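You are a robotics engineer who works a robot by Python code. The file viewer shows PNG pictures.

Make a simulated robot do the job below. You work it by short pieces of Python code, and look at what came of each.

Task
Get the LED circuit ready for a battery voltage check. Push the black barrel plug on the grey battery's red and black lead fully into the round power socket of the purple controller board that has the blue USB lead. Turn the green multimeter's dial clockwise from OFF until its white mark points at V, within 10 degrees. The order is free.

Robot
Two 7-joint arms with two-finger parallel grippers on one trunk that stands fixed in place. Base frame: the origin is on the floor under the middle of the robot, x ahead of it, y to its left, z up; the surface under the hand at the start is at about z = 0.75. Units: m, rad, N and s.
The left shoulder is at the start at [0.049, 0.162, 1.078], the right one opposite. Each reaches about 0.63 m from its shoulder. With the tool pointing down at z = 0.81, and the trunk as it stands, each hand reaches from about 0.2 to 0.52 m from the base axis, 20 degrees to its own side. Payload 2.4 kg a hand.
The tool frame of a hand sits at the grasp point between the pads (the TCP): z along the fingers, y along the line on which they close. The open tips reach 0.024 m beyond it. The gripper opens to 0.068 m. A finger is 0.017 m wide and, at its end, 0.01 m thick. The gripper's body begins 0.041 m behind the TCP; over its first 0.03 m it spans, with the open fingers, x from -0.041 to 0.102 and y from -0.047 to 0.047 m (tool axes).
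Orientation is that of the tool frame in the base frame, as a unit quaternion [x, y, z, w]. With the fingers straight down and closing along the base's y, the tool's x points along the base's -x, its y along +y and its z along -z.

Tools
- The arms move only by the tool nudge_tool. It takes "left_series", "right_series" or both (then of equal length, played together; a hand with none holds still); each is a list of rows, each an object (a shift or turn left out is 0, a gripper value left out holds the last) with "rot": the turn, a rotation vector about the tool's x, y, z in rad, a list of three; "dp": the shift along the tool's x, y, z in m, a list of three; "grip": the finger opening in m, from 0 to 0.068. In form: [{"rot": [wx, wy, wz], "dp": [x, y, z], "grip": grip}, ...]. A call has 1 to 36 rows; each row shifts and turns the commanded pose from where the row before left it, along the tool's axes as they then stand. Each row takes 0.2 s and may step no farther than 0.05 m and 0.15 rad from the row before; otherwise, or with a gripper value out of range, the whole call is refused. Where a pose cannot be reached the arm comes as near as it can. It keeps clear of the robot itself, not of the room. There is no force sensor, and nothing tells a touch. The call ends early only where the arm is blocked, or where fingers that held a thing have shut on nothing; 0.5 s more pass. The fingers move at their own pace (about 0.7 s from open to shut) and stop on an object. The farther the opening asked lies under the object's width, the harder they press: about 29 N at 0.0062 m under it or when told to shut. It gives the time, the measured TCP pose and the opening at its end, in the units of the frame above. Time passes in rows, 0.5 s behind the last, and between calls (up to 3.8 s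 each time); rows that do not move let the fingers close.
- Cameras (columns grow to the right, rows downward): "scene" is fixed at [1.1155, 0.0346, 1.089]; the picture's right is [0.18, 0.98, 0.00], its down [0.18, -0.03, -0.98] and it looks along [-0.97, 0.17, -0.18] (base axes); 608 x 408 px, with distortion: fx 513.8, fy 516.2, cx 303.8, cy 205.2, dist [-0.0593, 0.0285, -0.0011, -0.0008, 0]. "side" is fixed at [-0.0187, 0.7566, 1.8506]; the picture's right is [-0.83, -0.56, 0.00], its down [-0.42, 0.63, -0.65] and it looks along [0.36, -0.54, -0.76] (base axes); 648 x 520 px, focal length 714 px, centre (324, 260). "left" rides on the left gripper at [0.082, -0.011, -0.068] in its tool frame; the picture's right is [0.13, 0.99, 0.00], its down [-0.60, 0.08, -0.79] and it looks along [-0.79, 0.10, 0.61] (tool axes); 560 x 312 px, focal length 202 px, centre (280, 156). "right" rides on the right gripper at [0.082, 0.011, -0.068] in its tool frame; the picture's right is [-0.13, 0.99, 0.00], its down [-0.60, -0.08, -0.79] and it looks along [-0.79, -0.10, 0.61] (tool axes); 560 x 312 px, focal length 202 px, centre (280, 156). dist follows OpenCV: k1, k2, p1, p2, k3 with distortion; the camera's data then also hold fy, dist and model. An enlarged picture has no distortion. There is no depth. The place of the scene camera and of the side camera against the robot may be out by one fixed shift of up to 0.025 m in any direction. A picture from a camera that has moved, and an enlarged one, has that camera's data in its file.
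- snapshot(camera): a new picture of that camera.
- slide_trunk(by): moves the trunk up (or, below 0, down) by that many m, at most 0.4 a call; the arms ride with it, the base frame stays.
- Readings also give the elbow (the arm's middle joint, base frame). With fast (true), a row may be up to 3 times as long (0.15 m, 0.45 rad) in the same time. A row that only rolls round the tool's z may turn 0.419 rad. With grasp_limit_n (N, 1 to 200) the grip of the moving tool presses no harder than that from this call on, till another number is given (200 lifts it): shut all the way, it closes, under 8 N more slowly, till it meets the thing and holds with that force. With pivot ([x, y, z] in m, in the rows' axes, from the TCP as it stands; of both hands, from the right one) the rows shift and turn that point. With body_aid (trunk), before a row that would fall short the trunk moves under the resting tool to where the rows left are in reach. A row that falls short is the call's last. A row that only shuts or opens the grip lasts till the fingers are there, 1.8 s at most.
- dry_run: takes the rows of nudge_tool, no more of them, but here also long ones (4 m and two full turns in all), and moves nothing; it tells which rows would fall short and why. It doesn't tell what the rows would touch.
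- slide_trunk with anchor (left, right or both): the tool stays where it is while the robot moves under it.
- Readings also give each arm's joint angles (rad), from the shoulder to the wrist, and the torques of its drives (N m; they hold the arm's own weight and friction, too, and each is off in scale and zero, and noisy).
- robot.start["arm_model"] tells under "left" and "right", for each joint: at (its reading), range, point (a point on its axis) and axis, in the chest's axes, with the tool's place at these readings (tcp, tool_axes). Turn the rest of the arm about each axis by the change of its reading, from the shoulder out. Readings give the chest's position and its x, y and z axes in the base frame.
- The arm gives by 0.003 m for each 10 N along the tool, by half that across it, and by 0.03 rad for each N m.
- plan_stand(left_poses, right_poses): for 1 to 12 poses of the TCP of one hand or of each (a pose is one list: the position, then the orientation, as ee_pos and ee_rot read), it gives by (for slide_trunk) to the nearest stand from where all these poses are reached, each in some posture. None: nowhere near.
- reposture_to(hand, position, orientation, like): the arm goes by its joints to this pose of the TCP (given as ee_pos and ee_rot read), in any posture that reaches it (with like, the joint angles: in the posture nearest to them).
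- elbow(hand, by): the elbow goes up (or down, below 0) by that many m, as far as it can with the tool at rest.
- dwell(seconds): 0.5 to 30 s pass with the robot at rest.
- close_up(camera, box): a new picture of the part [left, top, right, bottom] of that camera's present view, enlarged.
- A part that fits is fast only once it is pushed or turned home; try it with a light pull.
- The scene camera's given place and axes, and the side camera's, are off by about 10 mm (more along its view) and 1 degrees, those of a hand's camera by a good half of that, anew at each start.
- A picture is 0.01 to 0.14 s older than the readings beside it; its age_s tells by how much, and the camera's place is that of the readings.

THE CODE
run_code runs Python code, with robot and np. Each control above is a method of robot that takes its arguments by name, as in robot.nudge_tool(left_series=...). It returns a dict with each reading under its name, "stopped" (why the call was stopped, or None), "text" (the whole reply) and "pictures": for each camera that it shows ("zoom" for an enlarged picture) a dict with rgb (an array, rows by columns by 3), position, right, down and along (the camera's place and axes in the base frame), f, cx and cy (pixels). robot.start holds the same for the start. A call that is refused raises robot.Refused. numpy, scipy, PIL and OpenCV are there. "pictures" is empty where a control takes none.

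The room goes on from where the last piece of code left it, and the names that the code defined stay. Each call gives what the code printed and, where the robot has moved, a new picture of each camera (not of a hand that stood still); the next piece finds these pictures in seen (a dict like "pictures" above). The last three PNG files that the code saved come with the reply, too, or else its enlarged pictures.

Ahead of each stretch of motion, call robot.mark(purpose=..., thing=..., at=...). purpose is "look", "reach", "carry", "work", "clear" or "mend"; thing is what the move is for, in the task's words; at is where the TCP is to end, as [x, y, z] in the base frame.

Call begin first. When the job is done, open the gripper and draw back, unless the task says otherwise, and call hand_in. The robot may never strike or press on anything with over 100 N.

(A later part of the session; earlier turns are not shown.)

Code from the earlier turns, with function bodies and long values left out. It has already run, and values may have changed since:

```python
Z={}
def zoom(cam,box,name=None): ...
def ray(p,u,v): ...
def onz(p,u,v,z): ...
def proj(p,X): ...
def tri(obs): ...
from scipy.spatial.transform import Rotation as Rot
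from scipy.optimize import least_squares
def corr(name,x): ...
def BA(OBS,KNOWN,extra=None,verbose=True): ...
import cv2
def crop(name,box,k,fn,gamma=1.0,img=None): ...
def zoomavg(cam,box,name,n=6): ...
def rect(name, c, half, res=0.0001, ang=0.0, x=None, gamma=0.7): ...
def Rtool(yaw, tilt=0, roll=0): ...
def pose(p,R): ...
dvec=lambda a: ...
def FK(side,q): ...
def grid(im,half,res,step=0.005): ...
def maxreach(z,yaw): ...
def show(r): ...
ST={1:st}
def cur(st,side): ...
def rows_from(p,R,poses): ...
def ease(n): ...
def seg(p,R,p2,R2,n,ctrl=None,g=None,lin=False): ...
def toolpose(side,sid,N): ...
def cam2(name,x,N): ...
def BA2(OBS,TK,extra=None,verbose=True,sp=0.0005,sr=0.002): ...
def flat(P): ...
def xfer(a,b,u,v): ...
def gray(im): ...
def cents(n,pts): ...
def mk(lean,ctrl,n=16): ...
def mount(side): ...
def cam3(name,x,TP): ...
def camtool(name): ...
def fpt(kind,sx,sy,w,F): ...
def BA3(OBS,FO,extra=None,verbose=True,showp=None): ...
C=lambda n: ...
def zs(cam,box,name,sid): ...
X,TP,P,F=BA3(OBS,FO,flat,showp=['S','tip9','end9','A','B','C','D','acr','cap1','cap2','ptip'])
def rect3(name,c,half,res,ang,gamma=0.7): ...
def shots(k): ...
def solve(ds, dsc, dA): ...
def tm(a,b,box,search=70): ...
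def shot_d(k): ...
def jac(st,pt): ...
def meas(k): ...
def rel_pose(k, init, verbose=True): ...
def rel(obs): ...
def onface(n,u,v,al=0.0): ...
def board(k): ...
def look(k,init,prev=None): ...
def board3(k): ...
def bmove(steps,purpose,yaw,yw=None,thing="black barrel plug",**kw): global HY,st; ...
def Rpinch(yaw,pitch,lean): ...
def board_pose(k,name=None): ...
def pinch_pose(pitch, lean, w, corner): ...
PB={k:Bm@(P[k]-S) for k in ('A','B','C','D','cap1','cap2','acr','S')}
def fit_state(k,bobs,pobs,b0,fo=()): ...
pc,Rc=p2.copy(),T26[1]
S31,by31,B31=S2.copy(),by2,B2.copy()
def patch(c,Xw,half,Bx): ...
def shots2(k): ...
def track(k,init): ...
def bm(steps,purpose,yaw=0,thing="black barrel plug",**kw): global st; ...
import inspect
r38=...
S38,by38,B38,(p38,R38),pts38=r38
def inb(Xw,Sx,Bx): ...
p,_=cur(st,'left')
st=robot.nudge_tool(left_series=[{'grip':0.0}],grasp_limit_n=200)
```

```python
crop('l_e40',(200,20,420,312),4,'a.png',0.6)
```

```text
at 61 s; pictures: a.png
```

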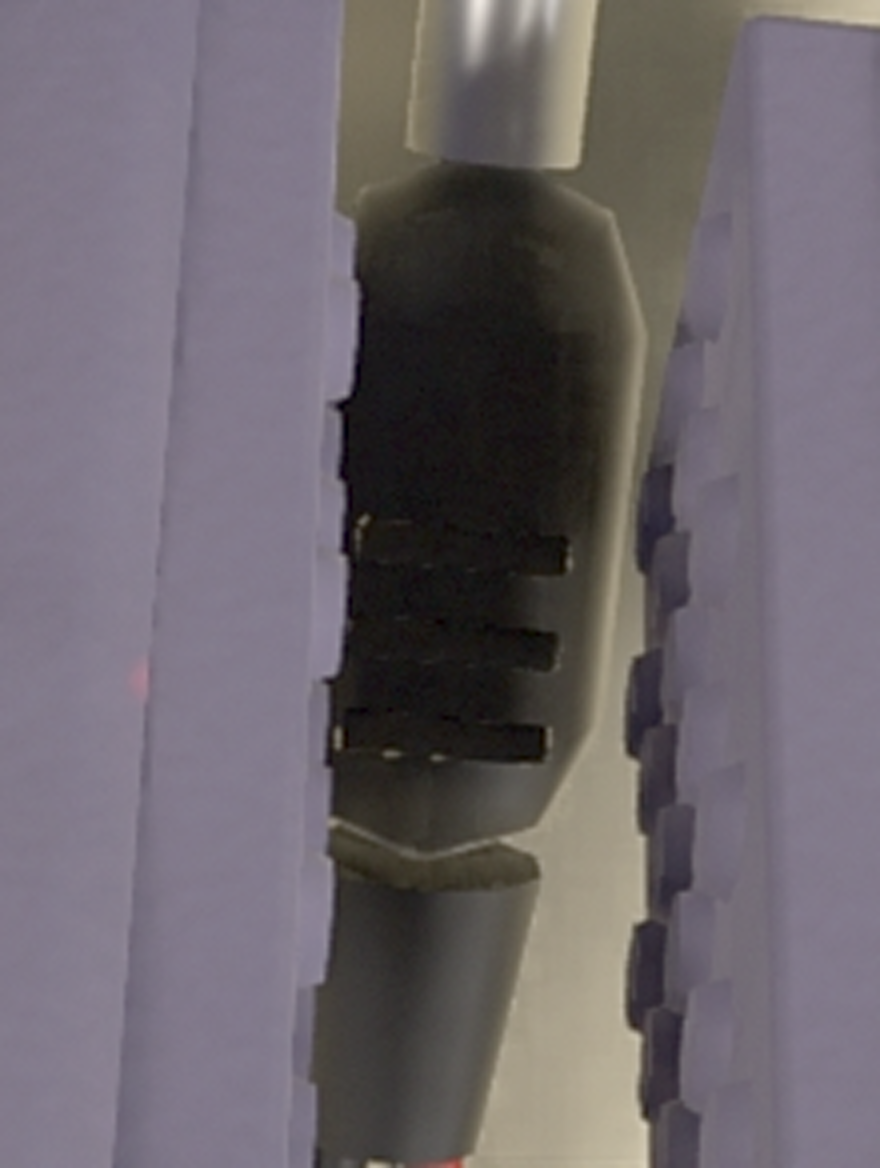

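```python
d_,q=tm('sc_38','sc_40',(226,246,262,272),20);print(d_,q)
r40=fit_state(40,[('A','s_40',254.0,252.8),('cap1','s_40',278.0,336.8),('acr','s_40',288.4,255.4),('A','l_d40',486.2,172.5),('acr','l_d40',392.5,200.5),('A','sc_40',398.4,210.1)],
 {'end':[('l_e40',298.4,308.9),('sc_40',235.1+d_[0],259.2+d_[1])]},(S31,by31),fo=[('s_40',296.3,244.9,1,1),('s_40',327.6,220.4,-1,1),('s_40',327.8,259.9,1,-1)])
S40,by40,B40,(p40,R40),pts40=r40
TP[('left',40)]=(p40,R40)
endW=S40+B40.T@pts40['end']/1000
rootW=onz(C('l_e40'),323.4,59.4,endW[2])
ax=(rootW-endW)/np.linalg.norm(rootW-endW);tipW=rootW+ax*0.01075
print('root',inb(rootW,S40,B40),'tip',inb(tipW,S40,B40),'len',np.linalg.norm(tipW-endW),'yaw rel',np.degrees(np.arctan2(-(B40@ax)[0],(B40@ax)[1])))
tipT3=R40.T@(tipW-p40);endT3=R40.T@(endW-p40);print(tipT3,endT3)
for sx in (-1,1):
    for sy in (-1,1): print(sx,sy,inb(p40+R40@fpt('c',sx,sy,0.0079,F),S40,B40))
print(B40@R40)
```

```text
[ 1.131  -0.1061] 0.972
cost 8.1 socket [0.4468 0.4861 0.7599] [-10.91   6.38   0.  ] turned -1.48 tcp [0.4517 0.4626 0.7803] {'end': array([  0.7384, -36.1795,  -4.636 ])}
root [ 0.67 -8.88 -4.64] tip [ 0.64  1.87 -4.64] len 0.03805024779460298 yaw rel 0.142674911536751
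[ 0.0066 -0.0001  0.0354] [-0.0245  0.0001  0.0135]
-1 -1 [ -4.09 -16.71  -3.63]
-1 1 [  5.51 -16.74  -3.63]
1 -1 [-4.04 -3.63  5.58]
1 1 [ 5.56 -3.66  5.58]
[[ 0.0031  1.      0.0018]
 [ 0.8178 -0.0035  0.5755]
 [ 0.5755 -0.0003 -0.8178]]
at 61 s; pictures: none, as the robot has not moved
```

```python
def track3(k,init,tipT=None,useend=True):
    tipT=tipT3 if tipT is None else tipT
    W=lambda f:S31+B31.T@PB[f]
    fixed=[]
    items=[('s',31,(242,224,268,250),'b',W('A')),('s',31,(252,306,294,356),'b',(W('cap1')+W('cap2'))/2),('s',31,(205,400,285,470),'b',onz(C('s_31'),245,435,0.7585)),('sc',31,(378,208,420,292),'b',W('A')-[0,0,0.008]),
           ('s',40,(262,146,292,176),'h',p40+R40@np.array([0.008,0.015,0.006]))]
    if useend: items.append(('sc',40,(224,246,252,272),'h',p40+R40@endT3))
    for n,r0,box,kind,Xr in items:
        try: s_,q=tm(n+'_%d'%r0,n+'_%d'%k,box,70)
        except Exception: continue
        if q>0.75: fixed.append((n+'_%d'%r0,kind,Xr,proj(C(n+'_%d'%r0),Xr)+s_,q))
    rp=Rot.from_matrix(cur(ST[k],'left')[1]@cur(ST[40],'left')[1].T).as_rotvec()
    def un(x):
        yaw=by40+x[8];Bx=np.stack([dvec(yaw-90),dvec(yaw),[0,0,1]]);Sx=S40+B40.T@np.r_[x[6:8],x[9]]/1000
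        R=Rot.from_rotvec(x[3:6]/1000).as_matrix()@R40;return Sx,Bx,{('left',k):(Sx+Bx.T@x[:3]/1000-R@tipT,R)}
    def res(x,ob):
        Sx,Bx,T=un(x);p,R=T[('left',k)];r=[(x[3:6]-rp*1000)/2.5]
        for n,kind,Xr,uv,q in fixed: r.append((proj(C(n),Sx+Bx.T@B31@(Xr-S31) if kind=='b' else p+R@R40.T@(Xr-p40))-uv)/0.5)
        for f,b,uv,q in ob: r.append((proj(cam3(b,X,T),Sx+Bx.T@PB[f])-uv)/0.5)
        return np.concatenate(r)
    x=least_squares(res,np.r_[init,rp*1000,0,0,0,0],args=([],)).x
    for it in range(2):
        Sx,Bx,T=un(x);ob=[]
        for f,a,b in (('A','l_d31','l_d%d'),('acr','l_d31','l_d%d'),('cap1','l_c31','l_c%d'),('cap2','l_c31','l_c%d'),('usb','l_d31','l_u%d')):
            c=cam3(b%k,X,T);Xw=Sx+Bx.T@PB[f]
            m=cv2.matchTemplate(patch(c,Xw,0.0042+(0.0015 if f=='usb' else 0),Bx),patch(C(a),W(f),0.0027+(0.0015 if f=='usb' else 0),B31),cv2.TM_CCOEFF_NORMED);_,mx,_,(u,v)=cv2.minMaxLoc(m[1:-1,1:-1]);u+=1;v+=1
            sp=lambda a,b,c:0.5*(a-c)/(a-2*b+c);o=(m.shape[0]-1)/2
            if mx>0.7: ob.append((f,b%k,proj(c,Xw+(u+sp(*m[v,u-1:u+2])-o)*1e-4*Bx[0]-(v+sp(*m[v-1:v+2,u])-o)*1e-4*Bx[1]),mx))
        s=least_squares(res,x,args=(ob,),loss='soft_l1');x=s.x
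    Sx,Bx,T=un(x);p,R=T[('left',k)];FIT[k]=(Sx,Bx,p,R);TP[('left',k)]=(p,R)
    print(k,'TIP',x[:3].round(2),'tilt',round(np.degrees(np.arcsin((Bx@R)[1,2])),2),'yaw rel',round(np.degrees(np.arcsin((Bx@R)[1,1])),2),'BOARD moved',x[[6,7,9]].round(2),'turn',round(x[8],2),'cost',round(s.cost,1),[f[4] for f in fixed],[round(o[3],2) for o in ob])
    print('  cover edge in tool (x,z) mm',(R.T@(Sx+Bx.T@[0,0,0.0083]-p)*1000).round(2)[[0,2]])
    return x
FIT={}
track3(40,[0.6,1.9,-4.6])
def tip_rows(path,R0,pt):
    # path: cumulative (lat, along, z in mm, pitch in deg) of the tool point pt, in the board frame
    lat=B40[0];poses=[]
    for l,a,z,th in path:
        R=Rot.from_rotvec(lat*np.radians(th)).as_matrix()@R0
        poses.append((R0@pt+B40.T@np.array([l,a,z])/1000-R@pt,R))
    return rows_from(np.zeros(3),R0,poses),poses[-1]
path=[(0,-2.2,0.5,0),(0,-5,1.4,-0.8),(-0.3,-6.2,3,-2.6),(-0.5,-5.6,4.1,-4.8),(-0.6,-3.6,4.3,-6.8),(-0.6,-1,4.2,-7.8),(-0.6,1.6,4.1,-8),(-0.6,3.0,4.0,-8)]
rows,last=tip_rows(path,R40,tipT3);print(B40@last[1],last[0])
print(robot.dry_run(left_series=rows)['text'])
```

```text
40 TIP [ 0.55  1.86 -4.59] tilt 35.13 yaw rel -0.36 BOARD moved [ 0.13 -0.18  0.  ] turn 0.24 cost 2.8 [0.986, 0.996, 0.99, 0.985, 1.0, 1.0] [0.94, 0.74, 0.95]
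  cover edge in tool (x,z) mm [12.53 23.77]
[[ 0.0031  1.      0.0018]
 [ 0.8899 -0.0035  0.4561]
 [ 0.4561  0.0002 -0.8899]] [-0.0018  0.0065  0.0073]
every row is in reach
at 61 s; pictures: scene, side
```

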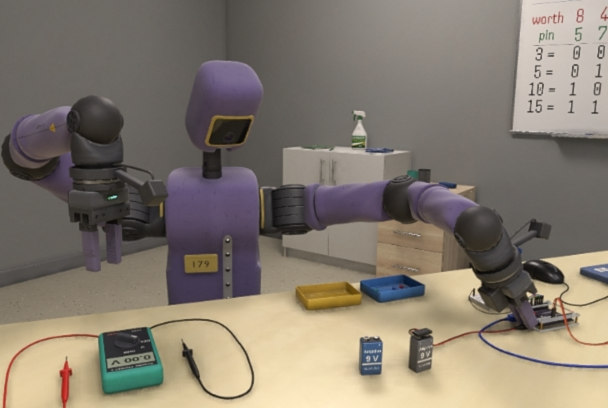

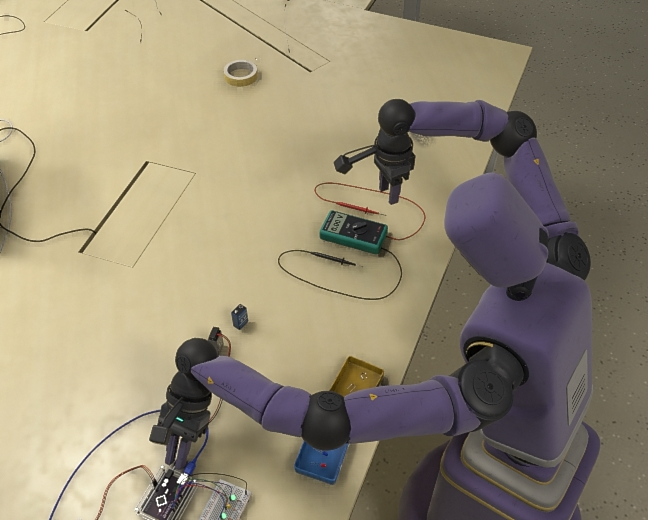

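```python
def go(path,purpose,pt=None,**kw):
    global st,Rc
    rows,last=tip_rows(path,Rc,tipT3 if pt is None else pt)
    p,_=cur(st,'left');robot.mark(purpose=purpose,thing='black barrel plug',at=(p+last[0]).tolist())
    st=robot.nudge_tool(left_series=rows,**kw);Rc=last[1]
    print(st['left_ee_pos'],st['left_ee_rot'],st['left_grip_width'],st['left_joint torques'],st['stopped'])
Rc=R40.copy()
go([(0,-2.2,0.5,0),(0,-5,1.4,-0.8),(-0.3,-6.2,3,-2.6),(-0.5,-5.6,4.1,-4.8),(-0.6,-3.6,4.4,-6.8),(-0.6,-0.9,4.3,-7.8),(-0.6,1.8,4.1,-8),(-0.6,3.4,4.0,-8)],'carry')
ST[41]=st;shots2(41);crop('s_41',(220,130,400,300),6,'b.png',0.7)
x41=track3(41,[0,5.2,-0.6])
```

```text
[0.4487, 0.4679, 0.7869] [0.628, 0.743, 0.149, -0.177] 0.0079 [5.9, -1.97, 3.57, -0.63, -0.55, -0.05, -0.03] None
41 TIP [  40.55  -27.27 -102.71] tilt 26.79 yaw rel -0.5 BOARD moved [-0.66  0.49  0.6 ] turn 0.03 cost 0.1 [0.835, 0.996, 0.991, 0.976, 0.984] []
  cover edge in tool (x,z) mm [ 80.68 -51.55]
at 63 s; pictures: scene, left, side, a.png, c.png, b.png
```

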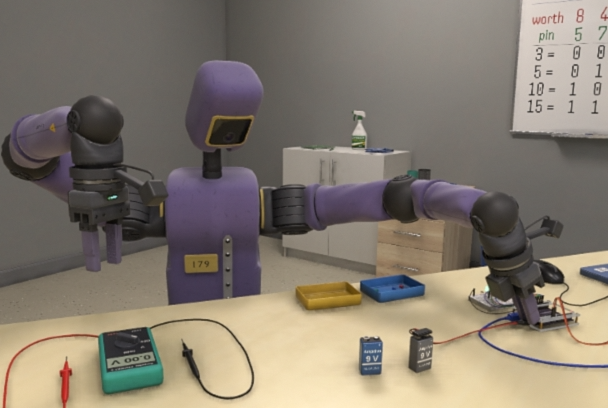

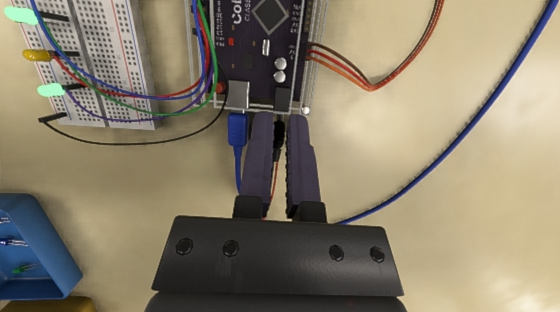

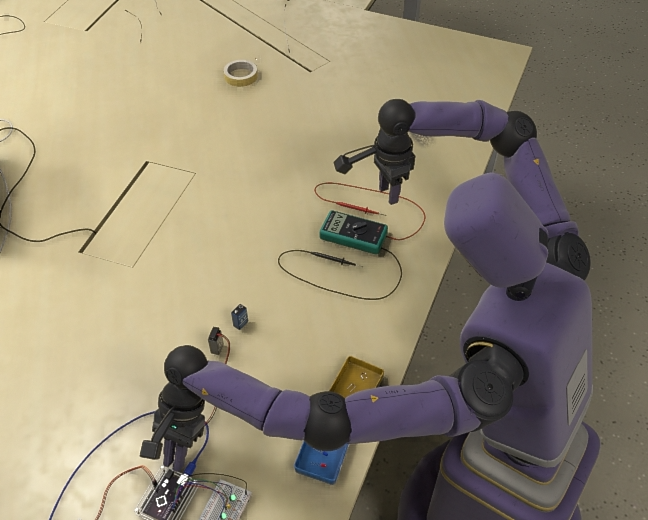

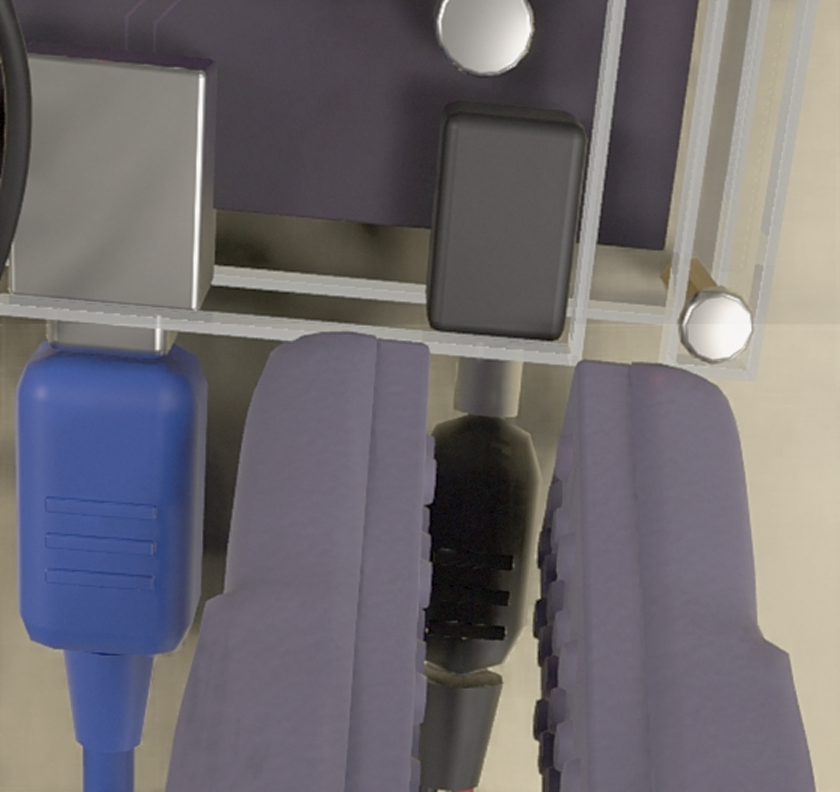

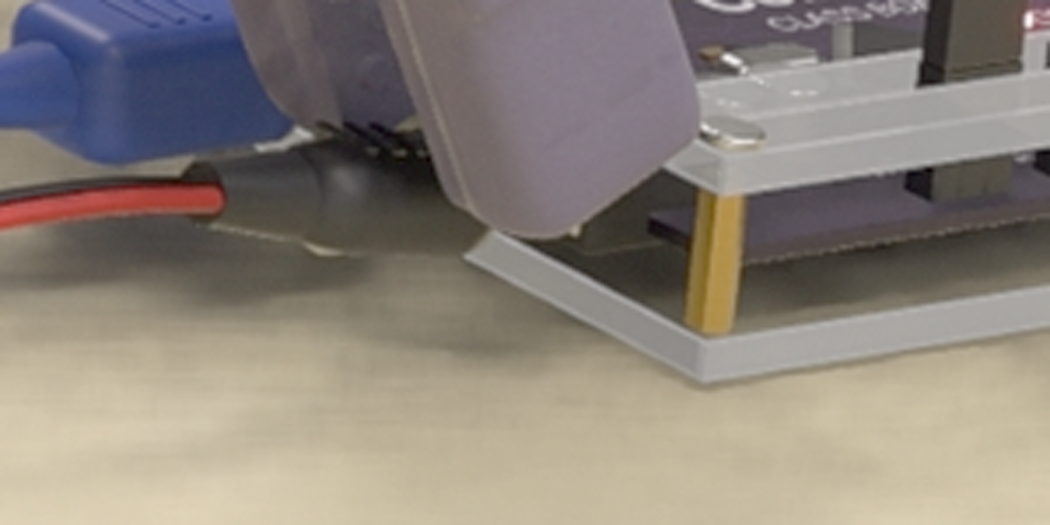

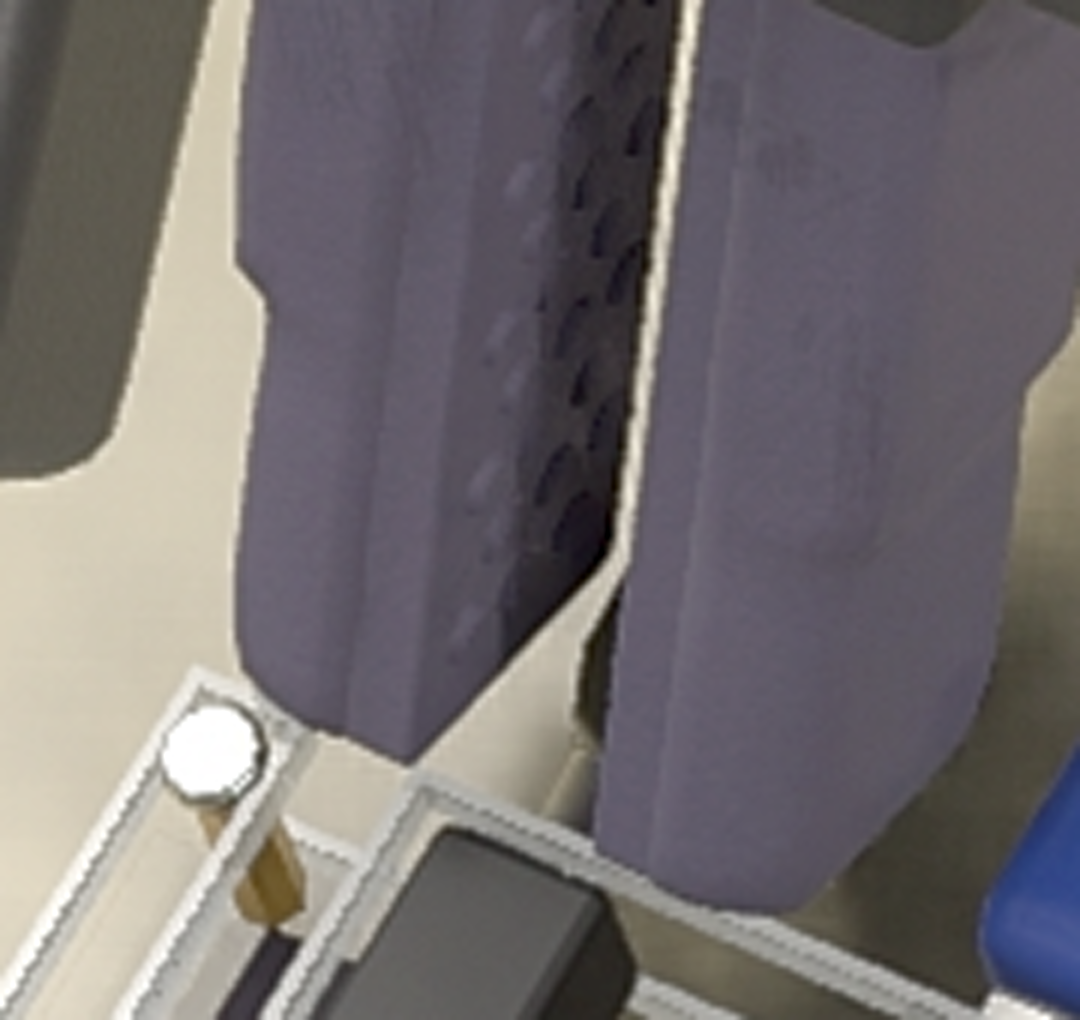

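```python
src=inspect.getsource(track3)
src=src.replace("def track3(k,init,tipT=None,useend=True):","def track3(k,init,tipT=None,useend=True,man=()):")
src=src.replace("    rp=Rot.from_matrix","    for n,pt,uv in man: fixed.append((n+'_40','h',p40+R40@pt,np.array(uv),1))\n    rp=Rot.from_matrix")
src=src.replace("r=[(x[3:6]-rp*1000)/2.5]","r=[(x[3:6]-rp*1000)/2.5,(p-p40-cur(ST[k],'left')[0]+cur(ST[40],'left')[0])*1000/1.5]")
track3_src=src;exec(src)
x41=track3(41,[0,5.2,-0.6],useend=False,man=[('sc',endT3,(247.6,225.1)),('s',fpt('c',1,1,0.0079,F),(220+410/6-.4,130+764/6-.4))])
crop('sc_41',(150,100,608,330),2.6,'c.png',0.7)
```

```text
41 TIP [ 0.26  4.58 -2.19] tilt 26.81 yaw rel -0.42 BOARD moved [-0.6   0.51  0.54] turn 0.1 cost 9.6 [0.835, 0.996, 0.991, 0.976, 0.984, 1, 1] [0.85, 0.86]
  cover edge in tool (x,z) mm [ 7.28 23.94]
at 63 s; pictures: c.png
```

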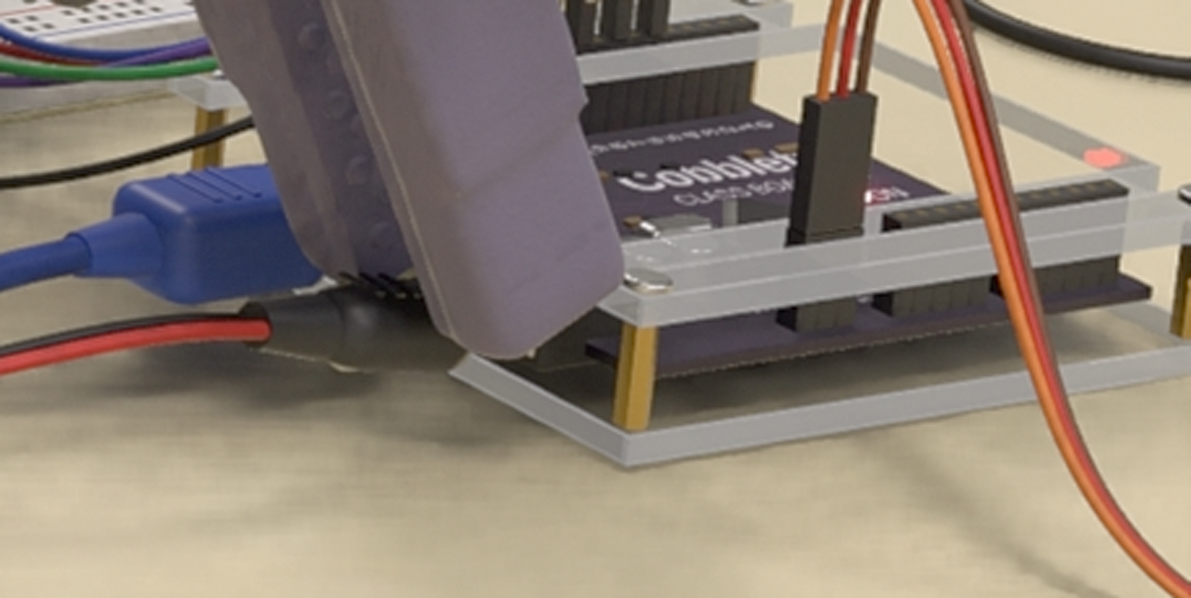

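```python
go([(0,0.2,0.6,1.5),(0,1.1,0.9,2.7),(0,2.2,0.9,2.7)],'work')
ST[42]=st;shots2(42);crop('s_42',(220,130,400,300),6,'b.png',0.7)
def man_from(k,ref=41):
    out=[]
    for n,pt,uv,box in (('sc',endT3,(247.6,225.1),(236,212,266,238)),('s',fpt('c',1,1,0.0079,F),(220+410/6-.4,130+764/6-.4),(276,205,325,250))):
        s_,q=tm(n+'_%d'%ref,n+'_%d'%k,box,50);print(n,s_,q)
        if q>0.75: out.append((n,pt,np.array(uv)+s_))
    return out
x42=track3(42,[0,5.8,-1],useend=False,man=man_from(42)[:1])
```

```text
[0.4496, 0.469, 0.7864] [0.624, 0.739, 0.164, -0.193] 0.0079 [6.03, -2.72, 3.93, -0.85, -0.6, -0.03, -0.06] None
sc [6.7519 3.5547] 0.936
s [-6.1497  1.764 ] 0.987
42 TIP [ 0.49  5.61 -1.13] tilt 29.46 yaw rel -1.14 BOARD moved [0.32 1.04 0.48] turn 0.73 cost 2.4 [0.832, 0.999, 0.984, 0.975, 1] [0.86, 0.89]
  cover edge in tool (x,z) mm [ 6.38 24.4 ]
at 64 s; pictures: scene, side, a.png, c.png, b.png
```

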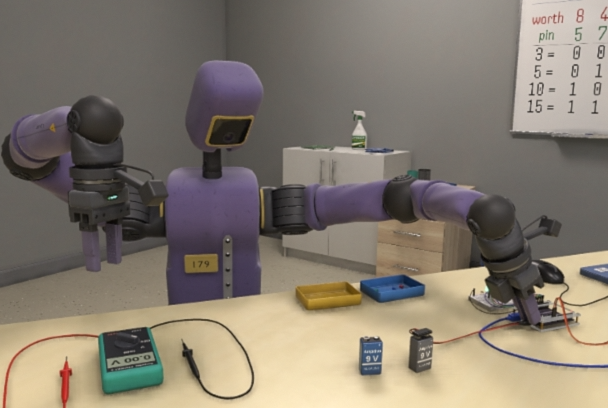

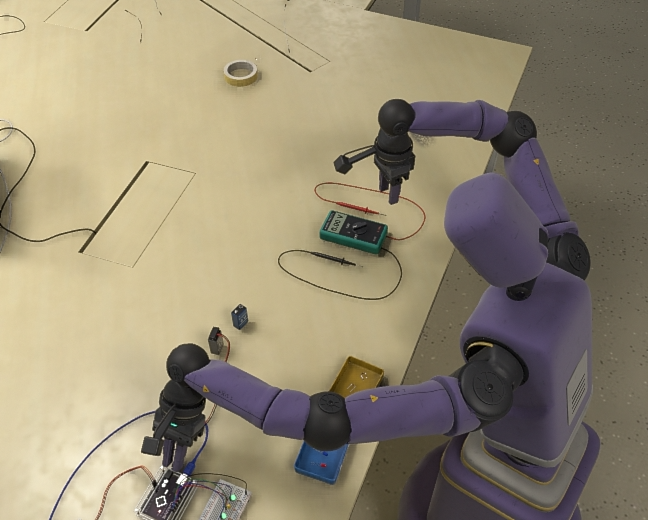

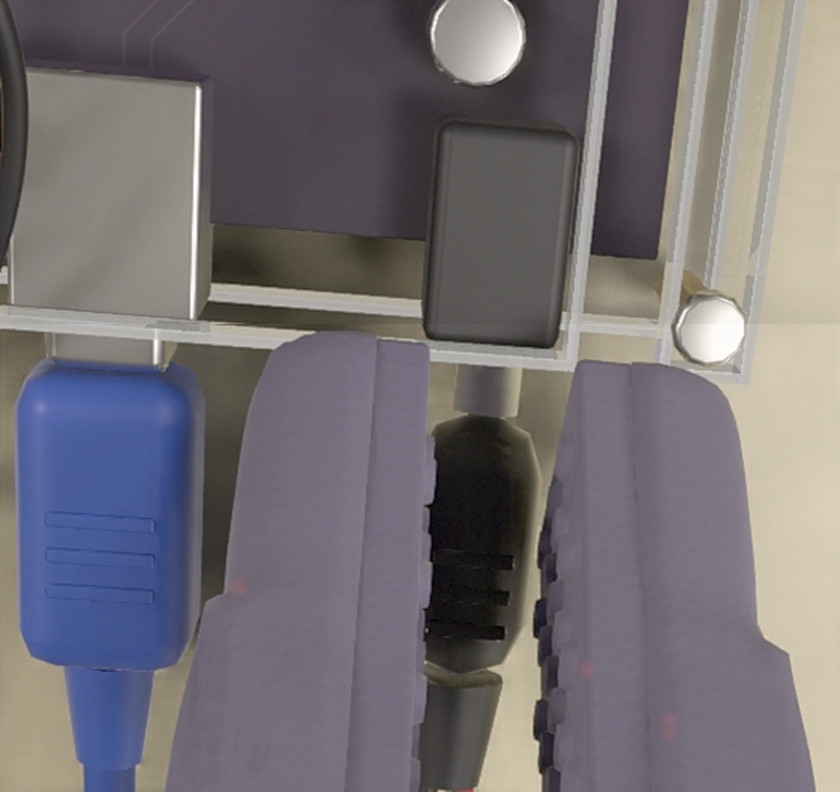

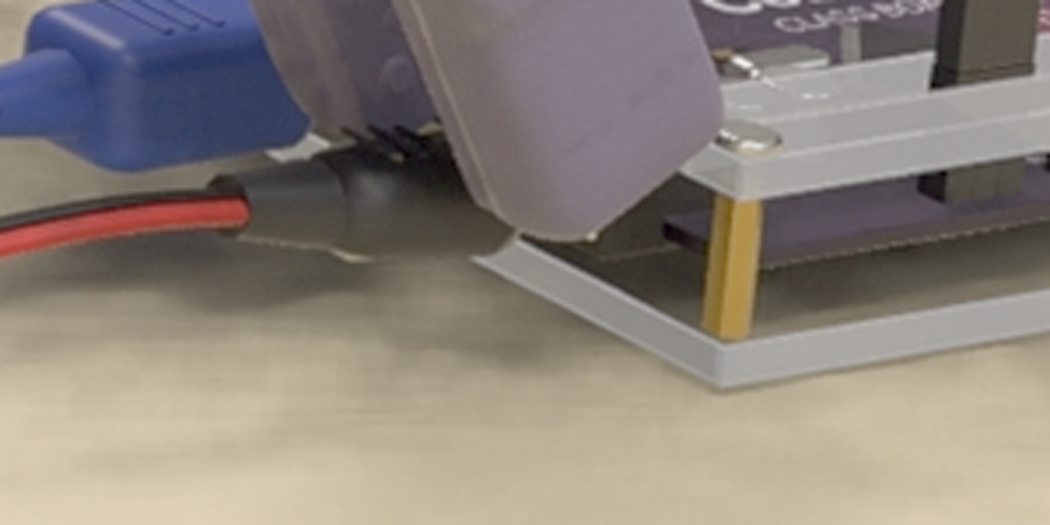

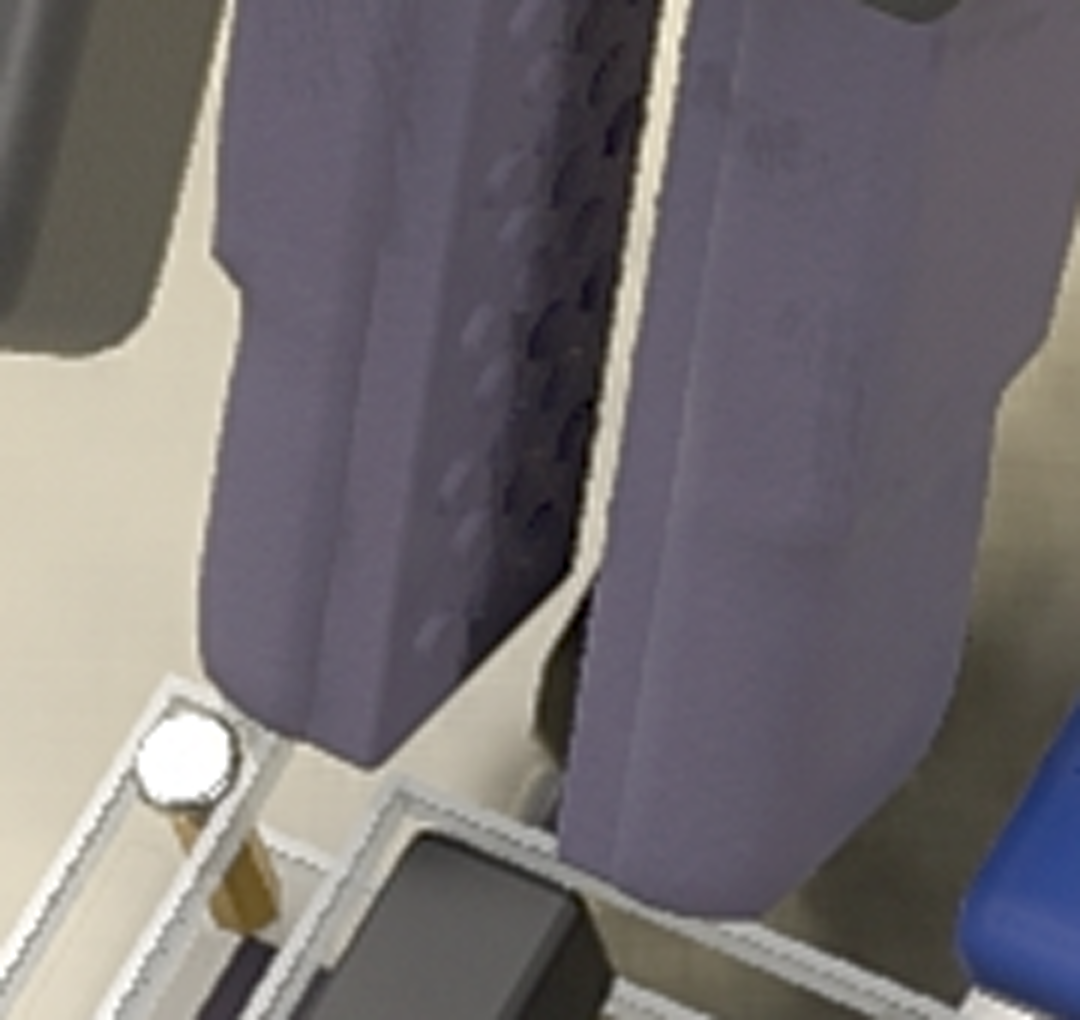

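```python
edgeT=np.array([0.0065,0,0.0238])
J=jac(st,edgeT);print(J.round(3))
for K in ([300,300,300,300,60,60,60],[600,600,200,200,50,50,50],[800,800,400,400,40,40,40],[1000,1000,1000,1000,40,40,40]):
    Cm=J.T@np.diag(1/np.array(K,float))@J*1000
    print(K,Cm.round(2).tolist(),(Cm@[0,0,-12]).round(1),(Cm@[0,3.5,-12]).round(1))
print([ (k,ST[k]['left_joint torques']) for k in sorted(ST) if k>=20])
```

```text
[[ 0.1   -0.021  0.353]
 [-0.236  0.346 -0.117]
 [ 0.122 -0.157  0.114]
 [ 0.06  -0.211 -0.048]
 [-0.016 -0.161 -0.098]
 [ 0.189 -0.016 -0.005]
 [-0.006  0.    -0.   ]]
[300, 300, 300, 300, 60, 60, 60] [[0.88, -0.39, 0.26], [-0.39, 1.07, 0.08], [0.26, 0.08, 0.67]] [-3.1 -1.  -8.1] [-4.5  2.8 -7.8]
[600, 600, 200, 200, 50, 50, 50] [[0.92, -0.31, 0.17], [-0.31, 1.07, 0.2], [0.17, 0.2, 0.5]] [-2.1 -2.4 -6. ] [-3.2  1.4 -5.3]
[800, 800, 400, 400, 40, 40, 40] [[1.03, -0.2, 0.12], [-0.2, 0.98, 0.32], [0.12, 0.32, 0.45]] [-1.5 -3.8 -5.4] [-2.2 -0.4 -4.3]
[1000, 1000, 1000, 1000, 40, 40, 40] [[0.98, -0.13, 0.09], [-0.13, 0.85, 0.34], [0.09, 0.34, 0.4]] [-1.1 -4.1 -4.7] [-1.5 -1.2 -3.6]
[(20, [5.66, -2.36, 3.02, -1.14, -0.37, -0.04, -0.04]), (21, [6.26, -1.36, 2.99, -1.07, -0.62, -0.1, -0.04]), (22, [6.1, -2.21, 3.23, -1.27, -0.47, -0.12, -0.08]), (23, [6.58, -1.6, 3.08, -1.05, -0.59, -0.08, -0.04]), (24, [6.53, -1.24, 3.03, -1.15, -0.52, -0.16, -0.06]), (25, [6.78, -1.56, 2.96, -0.84, -0.57, -0.05, -0.03]), (26, [4.56, -4.38, 5.0, -0.57, -0.39, 0.06, -0.05]), (27, [3.95, -4.5, 3.98, -0.66, 0.08, 0.05, 0.0]), (28, [3.74, -3.76, 4.28, -0.05, 0.24, 0.04, 0.01]), (29, [6.31, -1.96, 3.72, -0.68, -0.56, -0.06, -0.06]), (30, [6.07, -2.2, 3.71, -1.09, -0.52, -0.12, -0.04]), (31, [5.97, -2.77, 3.94, -1.2, -0.58, -0.11, -0.06]), (32, [5.76, -2.41, 3.91, -1.16, -0.57, -0.07, -0.06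]), (33, [5.65, -1.66, 3.67, -1.14, -0.57, -0.11, -0.05]), (34, [5.69, -1.54, 3.63, -1.05, -0.59, -0.11, -0.04]), (35, [5.9, -1.41, 3.45, -0.81, -0.61, -0.2, -0.07]), (36, [6.27, -1.66, 3.72, -0.7, -0.66, -0.1, -0.02]), (37, [6.35, -1.84, 3.58, -0.73, -0.62, -0.13, -0.02]), (38, [6.1, -2.35, 3.82, -0.91, -0.55, -0.11, -0.04]), (39, [5.61, -2.87, 4.01, -1.11, -0.53, -0.06, -0.07]), (40, [5.64, -2.69, 3.67, -1.12, -0.51, -0.12, -0.06]), (41, [5.9, -1.97, 3.57, -0.63, -0.55, -0.05, -0.03]), (42, [6.03, -2.72, 3.93, -0.85, -0.6, -0.03, -0.06])]
at 64 s; pictures: none, as the robot has not moved
```

```python
go([(0,0.3,-2.5,0),(-0.4,1.0,-5.5,0),(-0.8,1.6,-7.7,1.0),(-0.8,1.7,-8.0,3.6),(-0.8,1.8,-8.0,6.6),(-0.8,1.9,-8.0,9),(-0.8,1.9,-8.0,10)],'work',pt=edgeT)
ST[43]=st;shots2(43);crop('s_43',(220,130,400,300),6,'b.png',0.7)
try: x43=track3(43,[0,7,-0.6],useend=True)
except Exception as e: print(e)
```

```text
[0.4509, 0.4661, 0.7821] [0.605, 0.718, 0.221, -0.262] 0.0079 [1.66, 0.73, 0.65, -0.72, 0.51, 0.1, -0.1] None
43 TIP [ 0.5   6.9  -1.56] tilt 40.01 yaw rel 0.16 BOARD moved [-0.11  0.1   0.62] turn -0.47 cost 19.3 [0.874, 0.977, 0.969, 0.947, 0.989, 0.906] [0.87, 0.9]
  cover edge in tool (x,z) mm [ 7.69 23.39]
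at 66 s; pictures: scene, left, side, a.png, c.png, b.png
```

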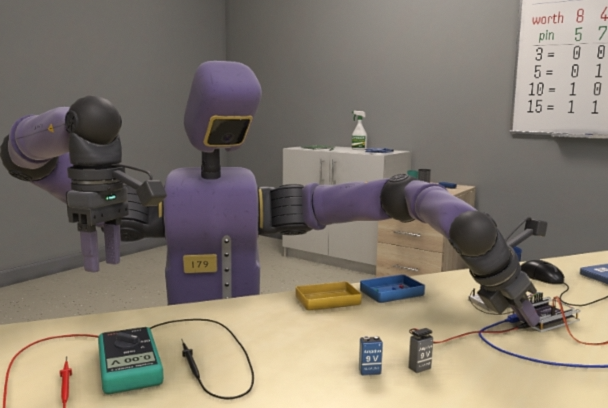

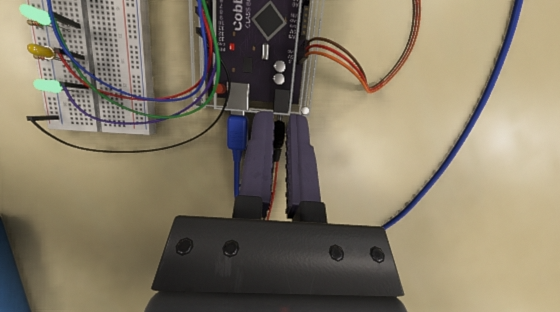

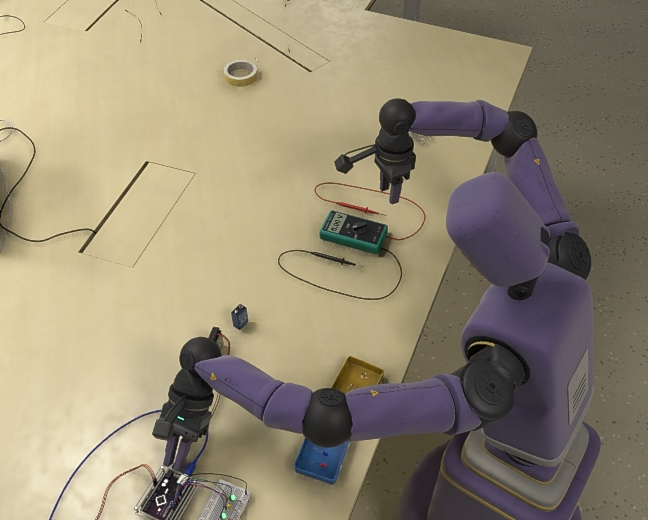

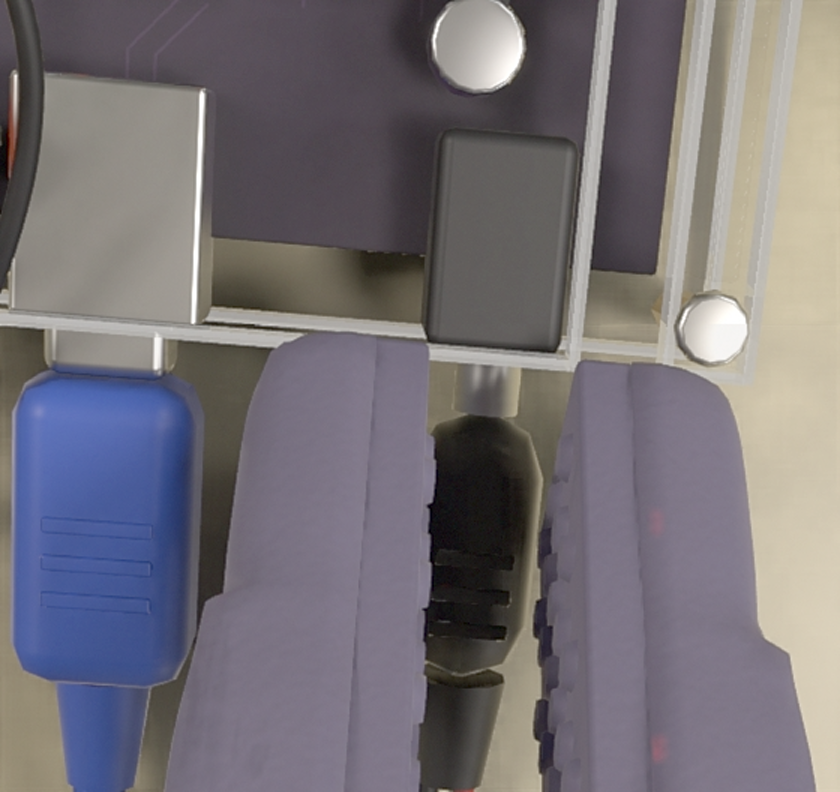

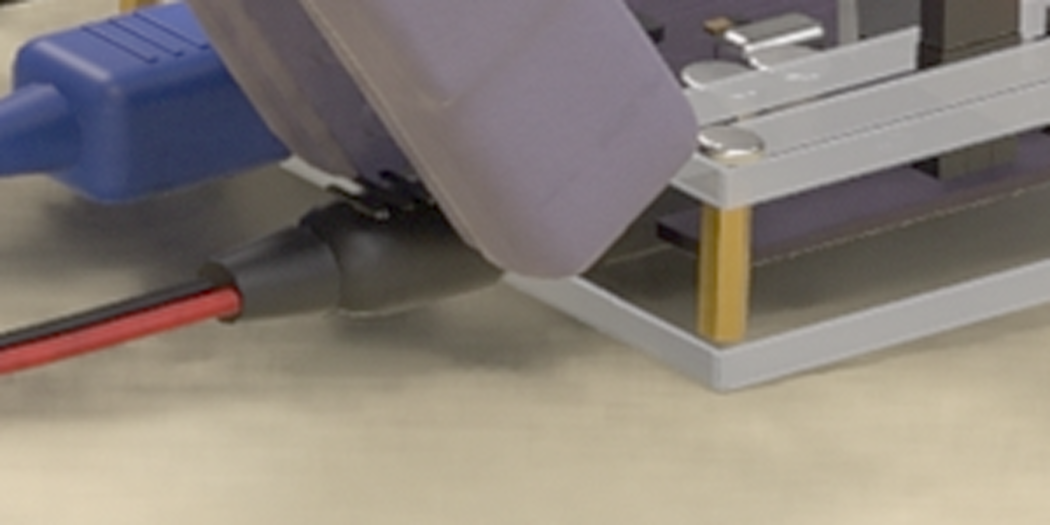

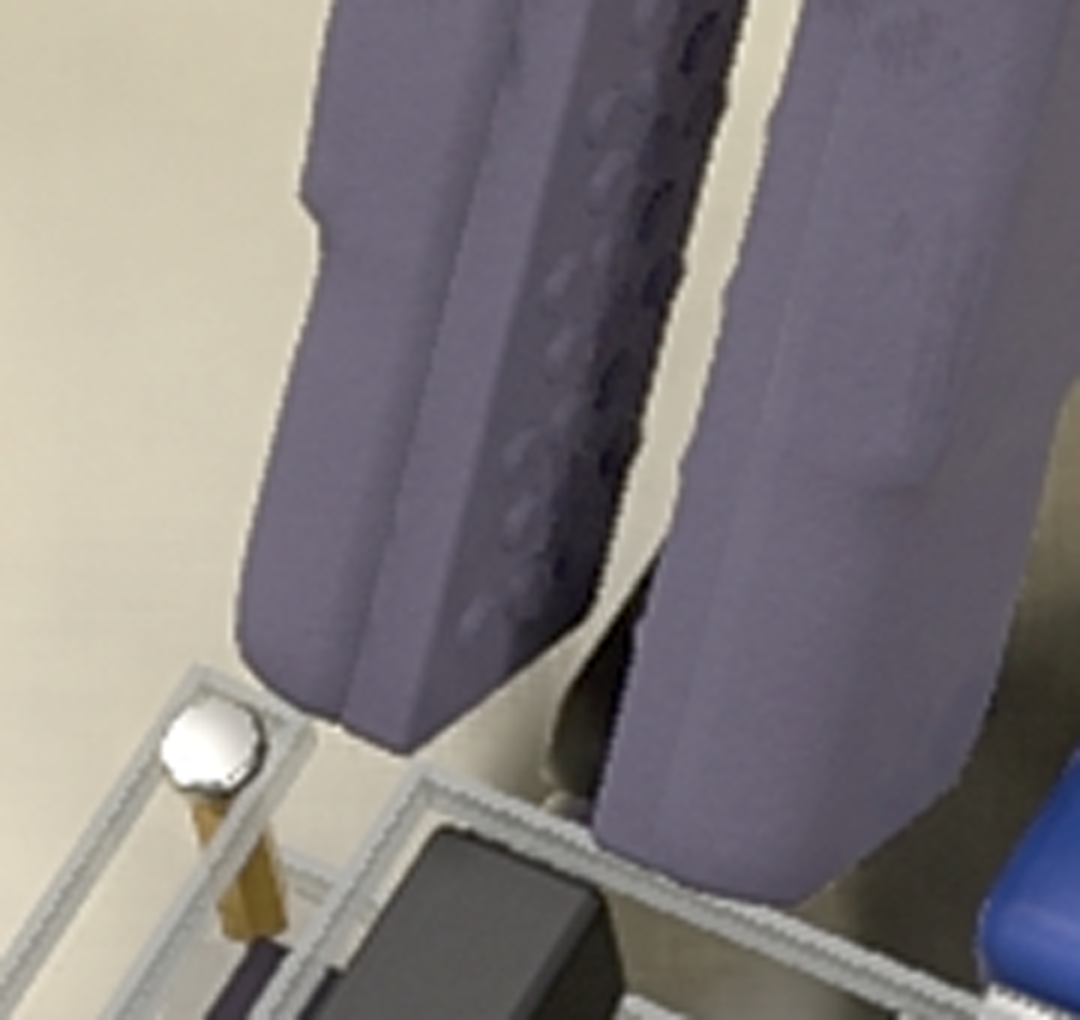

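```python
a=np.vstack([Z['sc_40']['rgb'][90:310,150:],Z['sc_43']['rgb'][90:310,150:]])
crop(None,(0,0,a.shape[1],a.shape[0]),2.6,'c.png',0.7,img=a)
zs('scene',[490,285,591,353],'sc_43b',43);crop('sc_43b',(0,0,608,408),2,'b.png',0.7)
a=np.vstack([Z['l_c42']['rgb'],Z['l_c43']['rgb']]);crop(None,(0,0,a.shape[1],a.shape[0]),1.5,'a.png',0.7,img=a)
```

```text
sc_43b 5.76 times; it has an f, cx and cy of its own (410, 608, 3) 2961.2 -1083.9 -460.4
at 66 s; pictures: c.png, b.png, a.png
```

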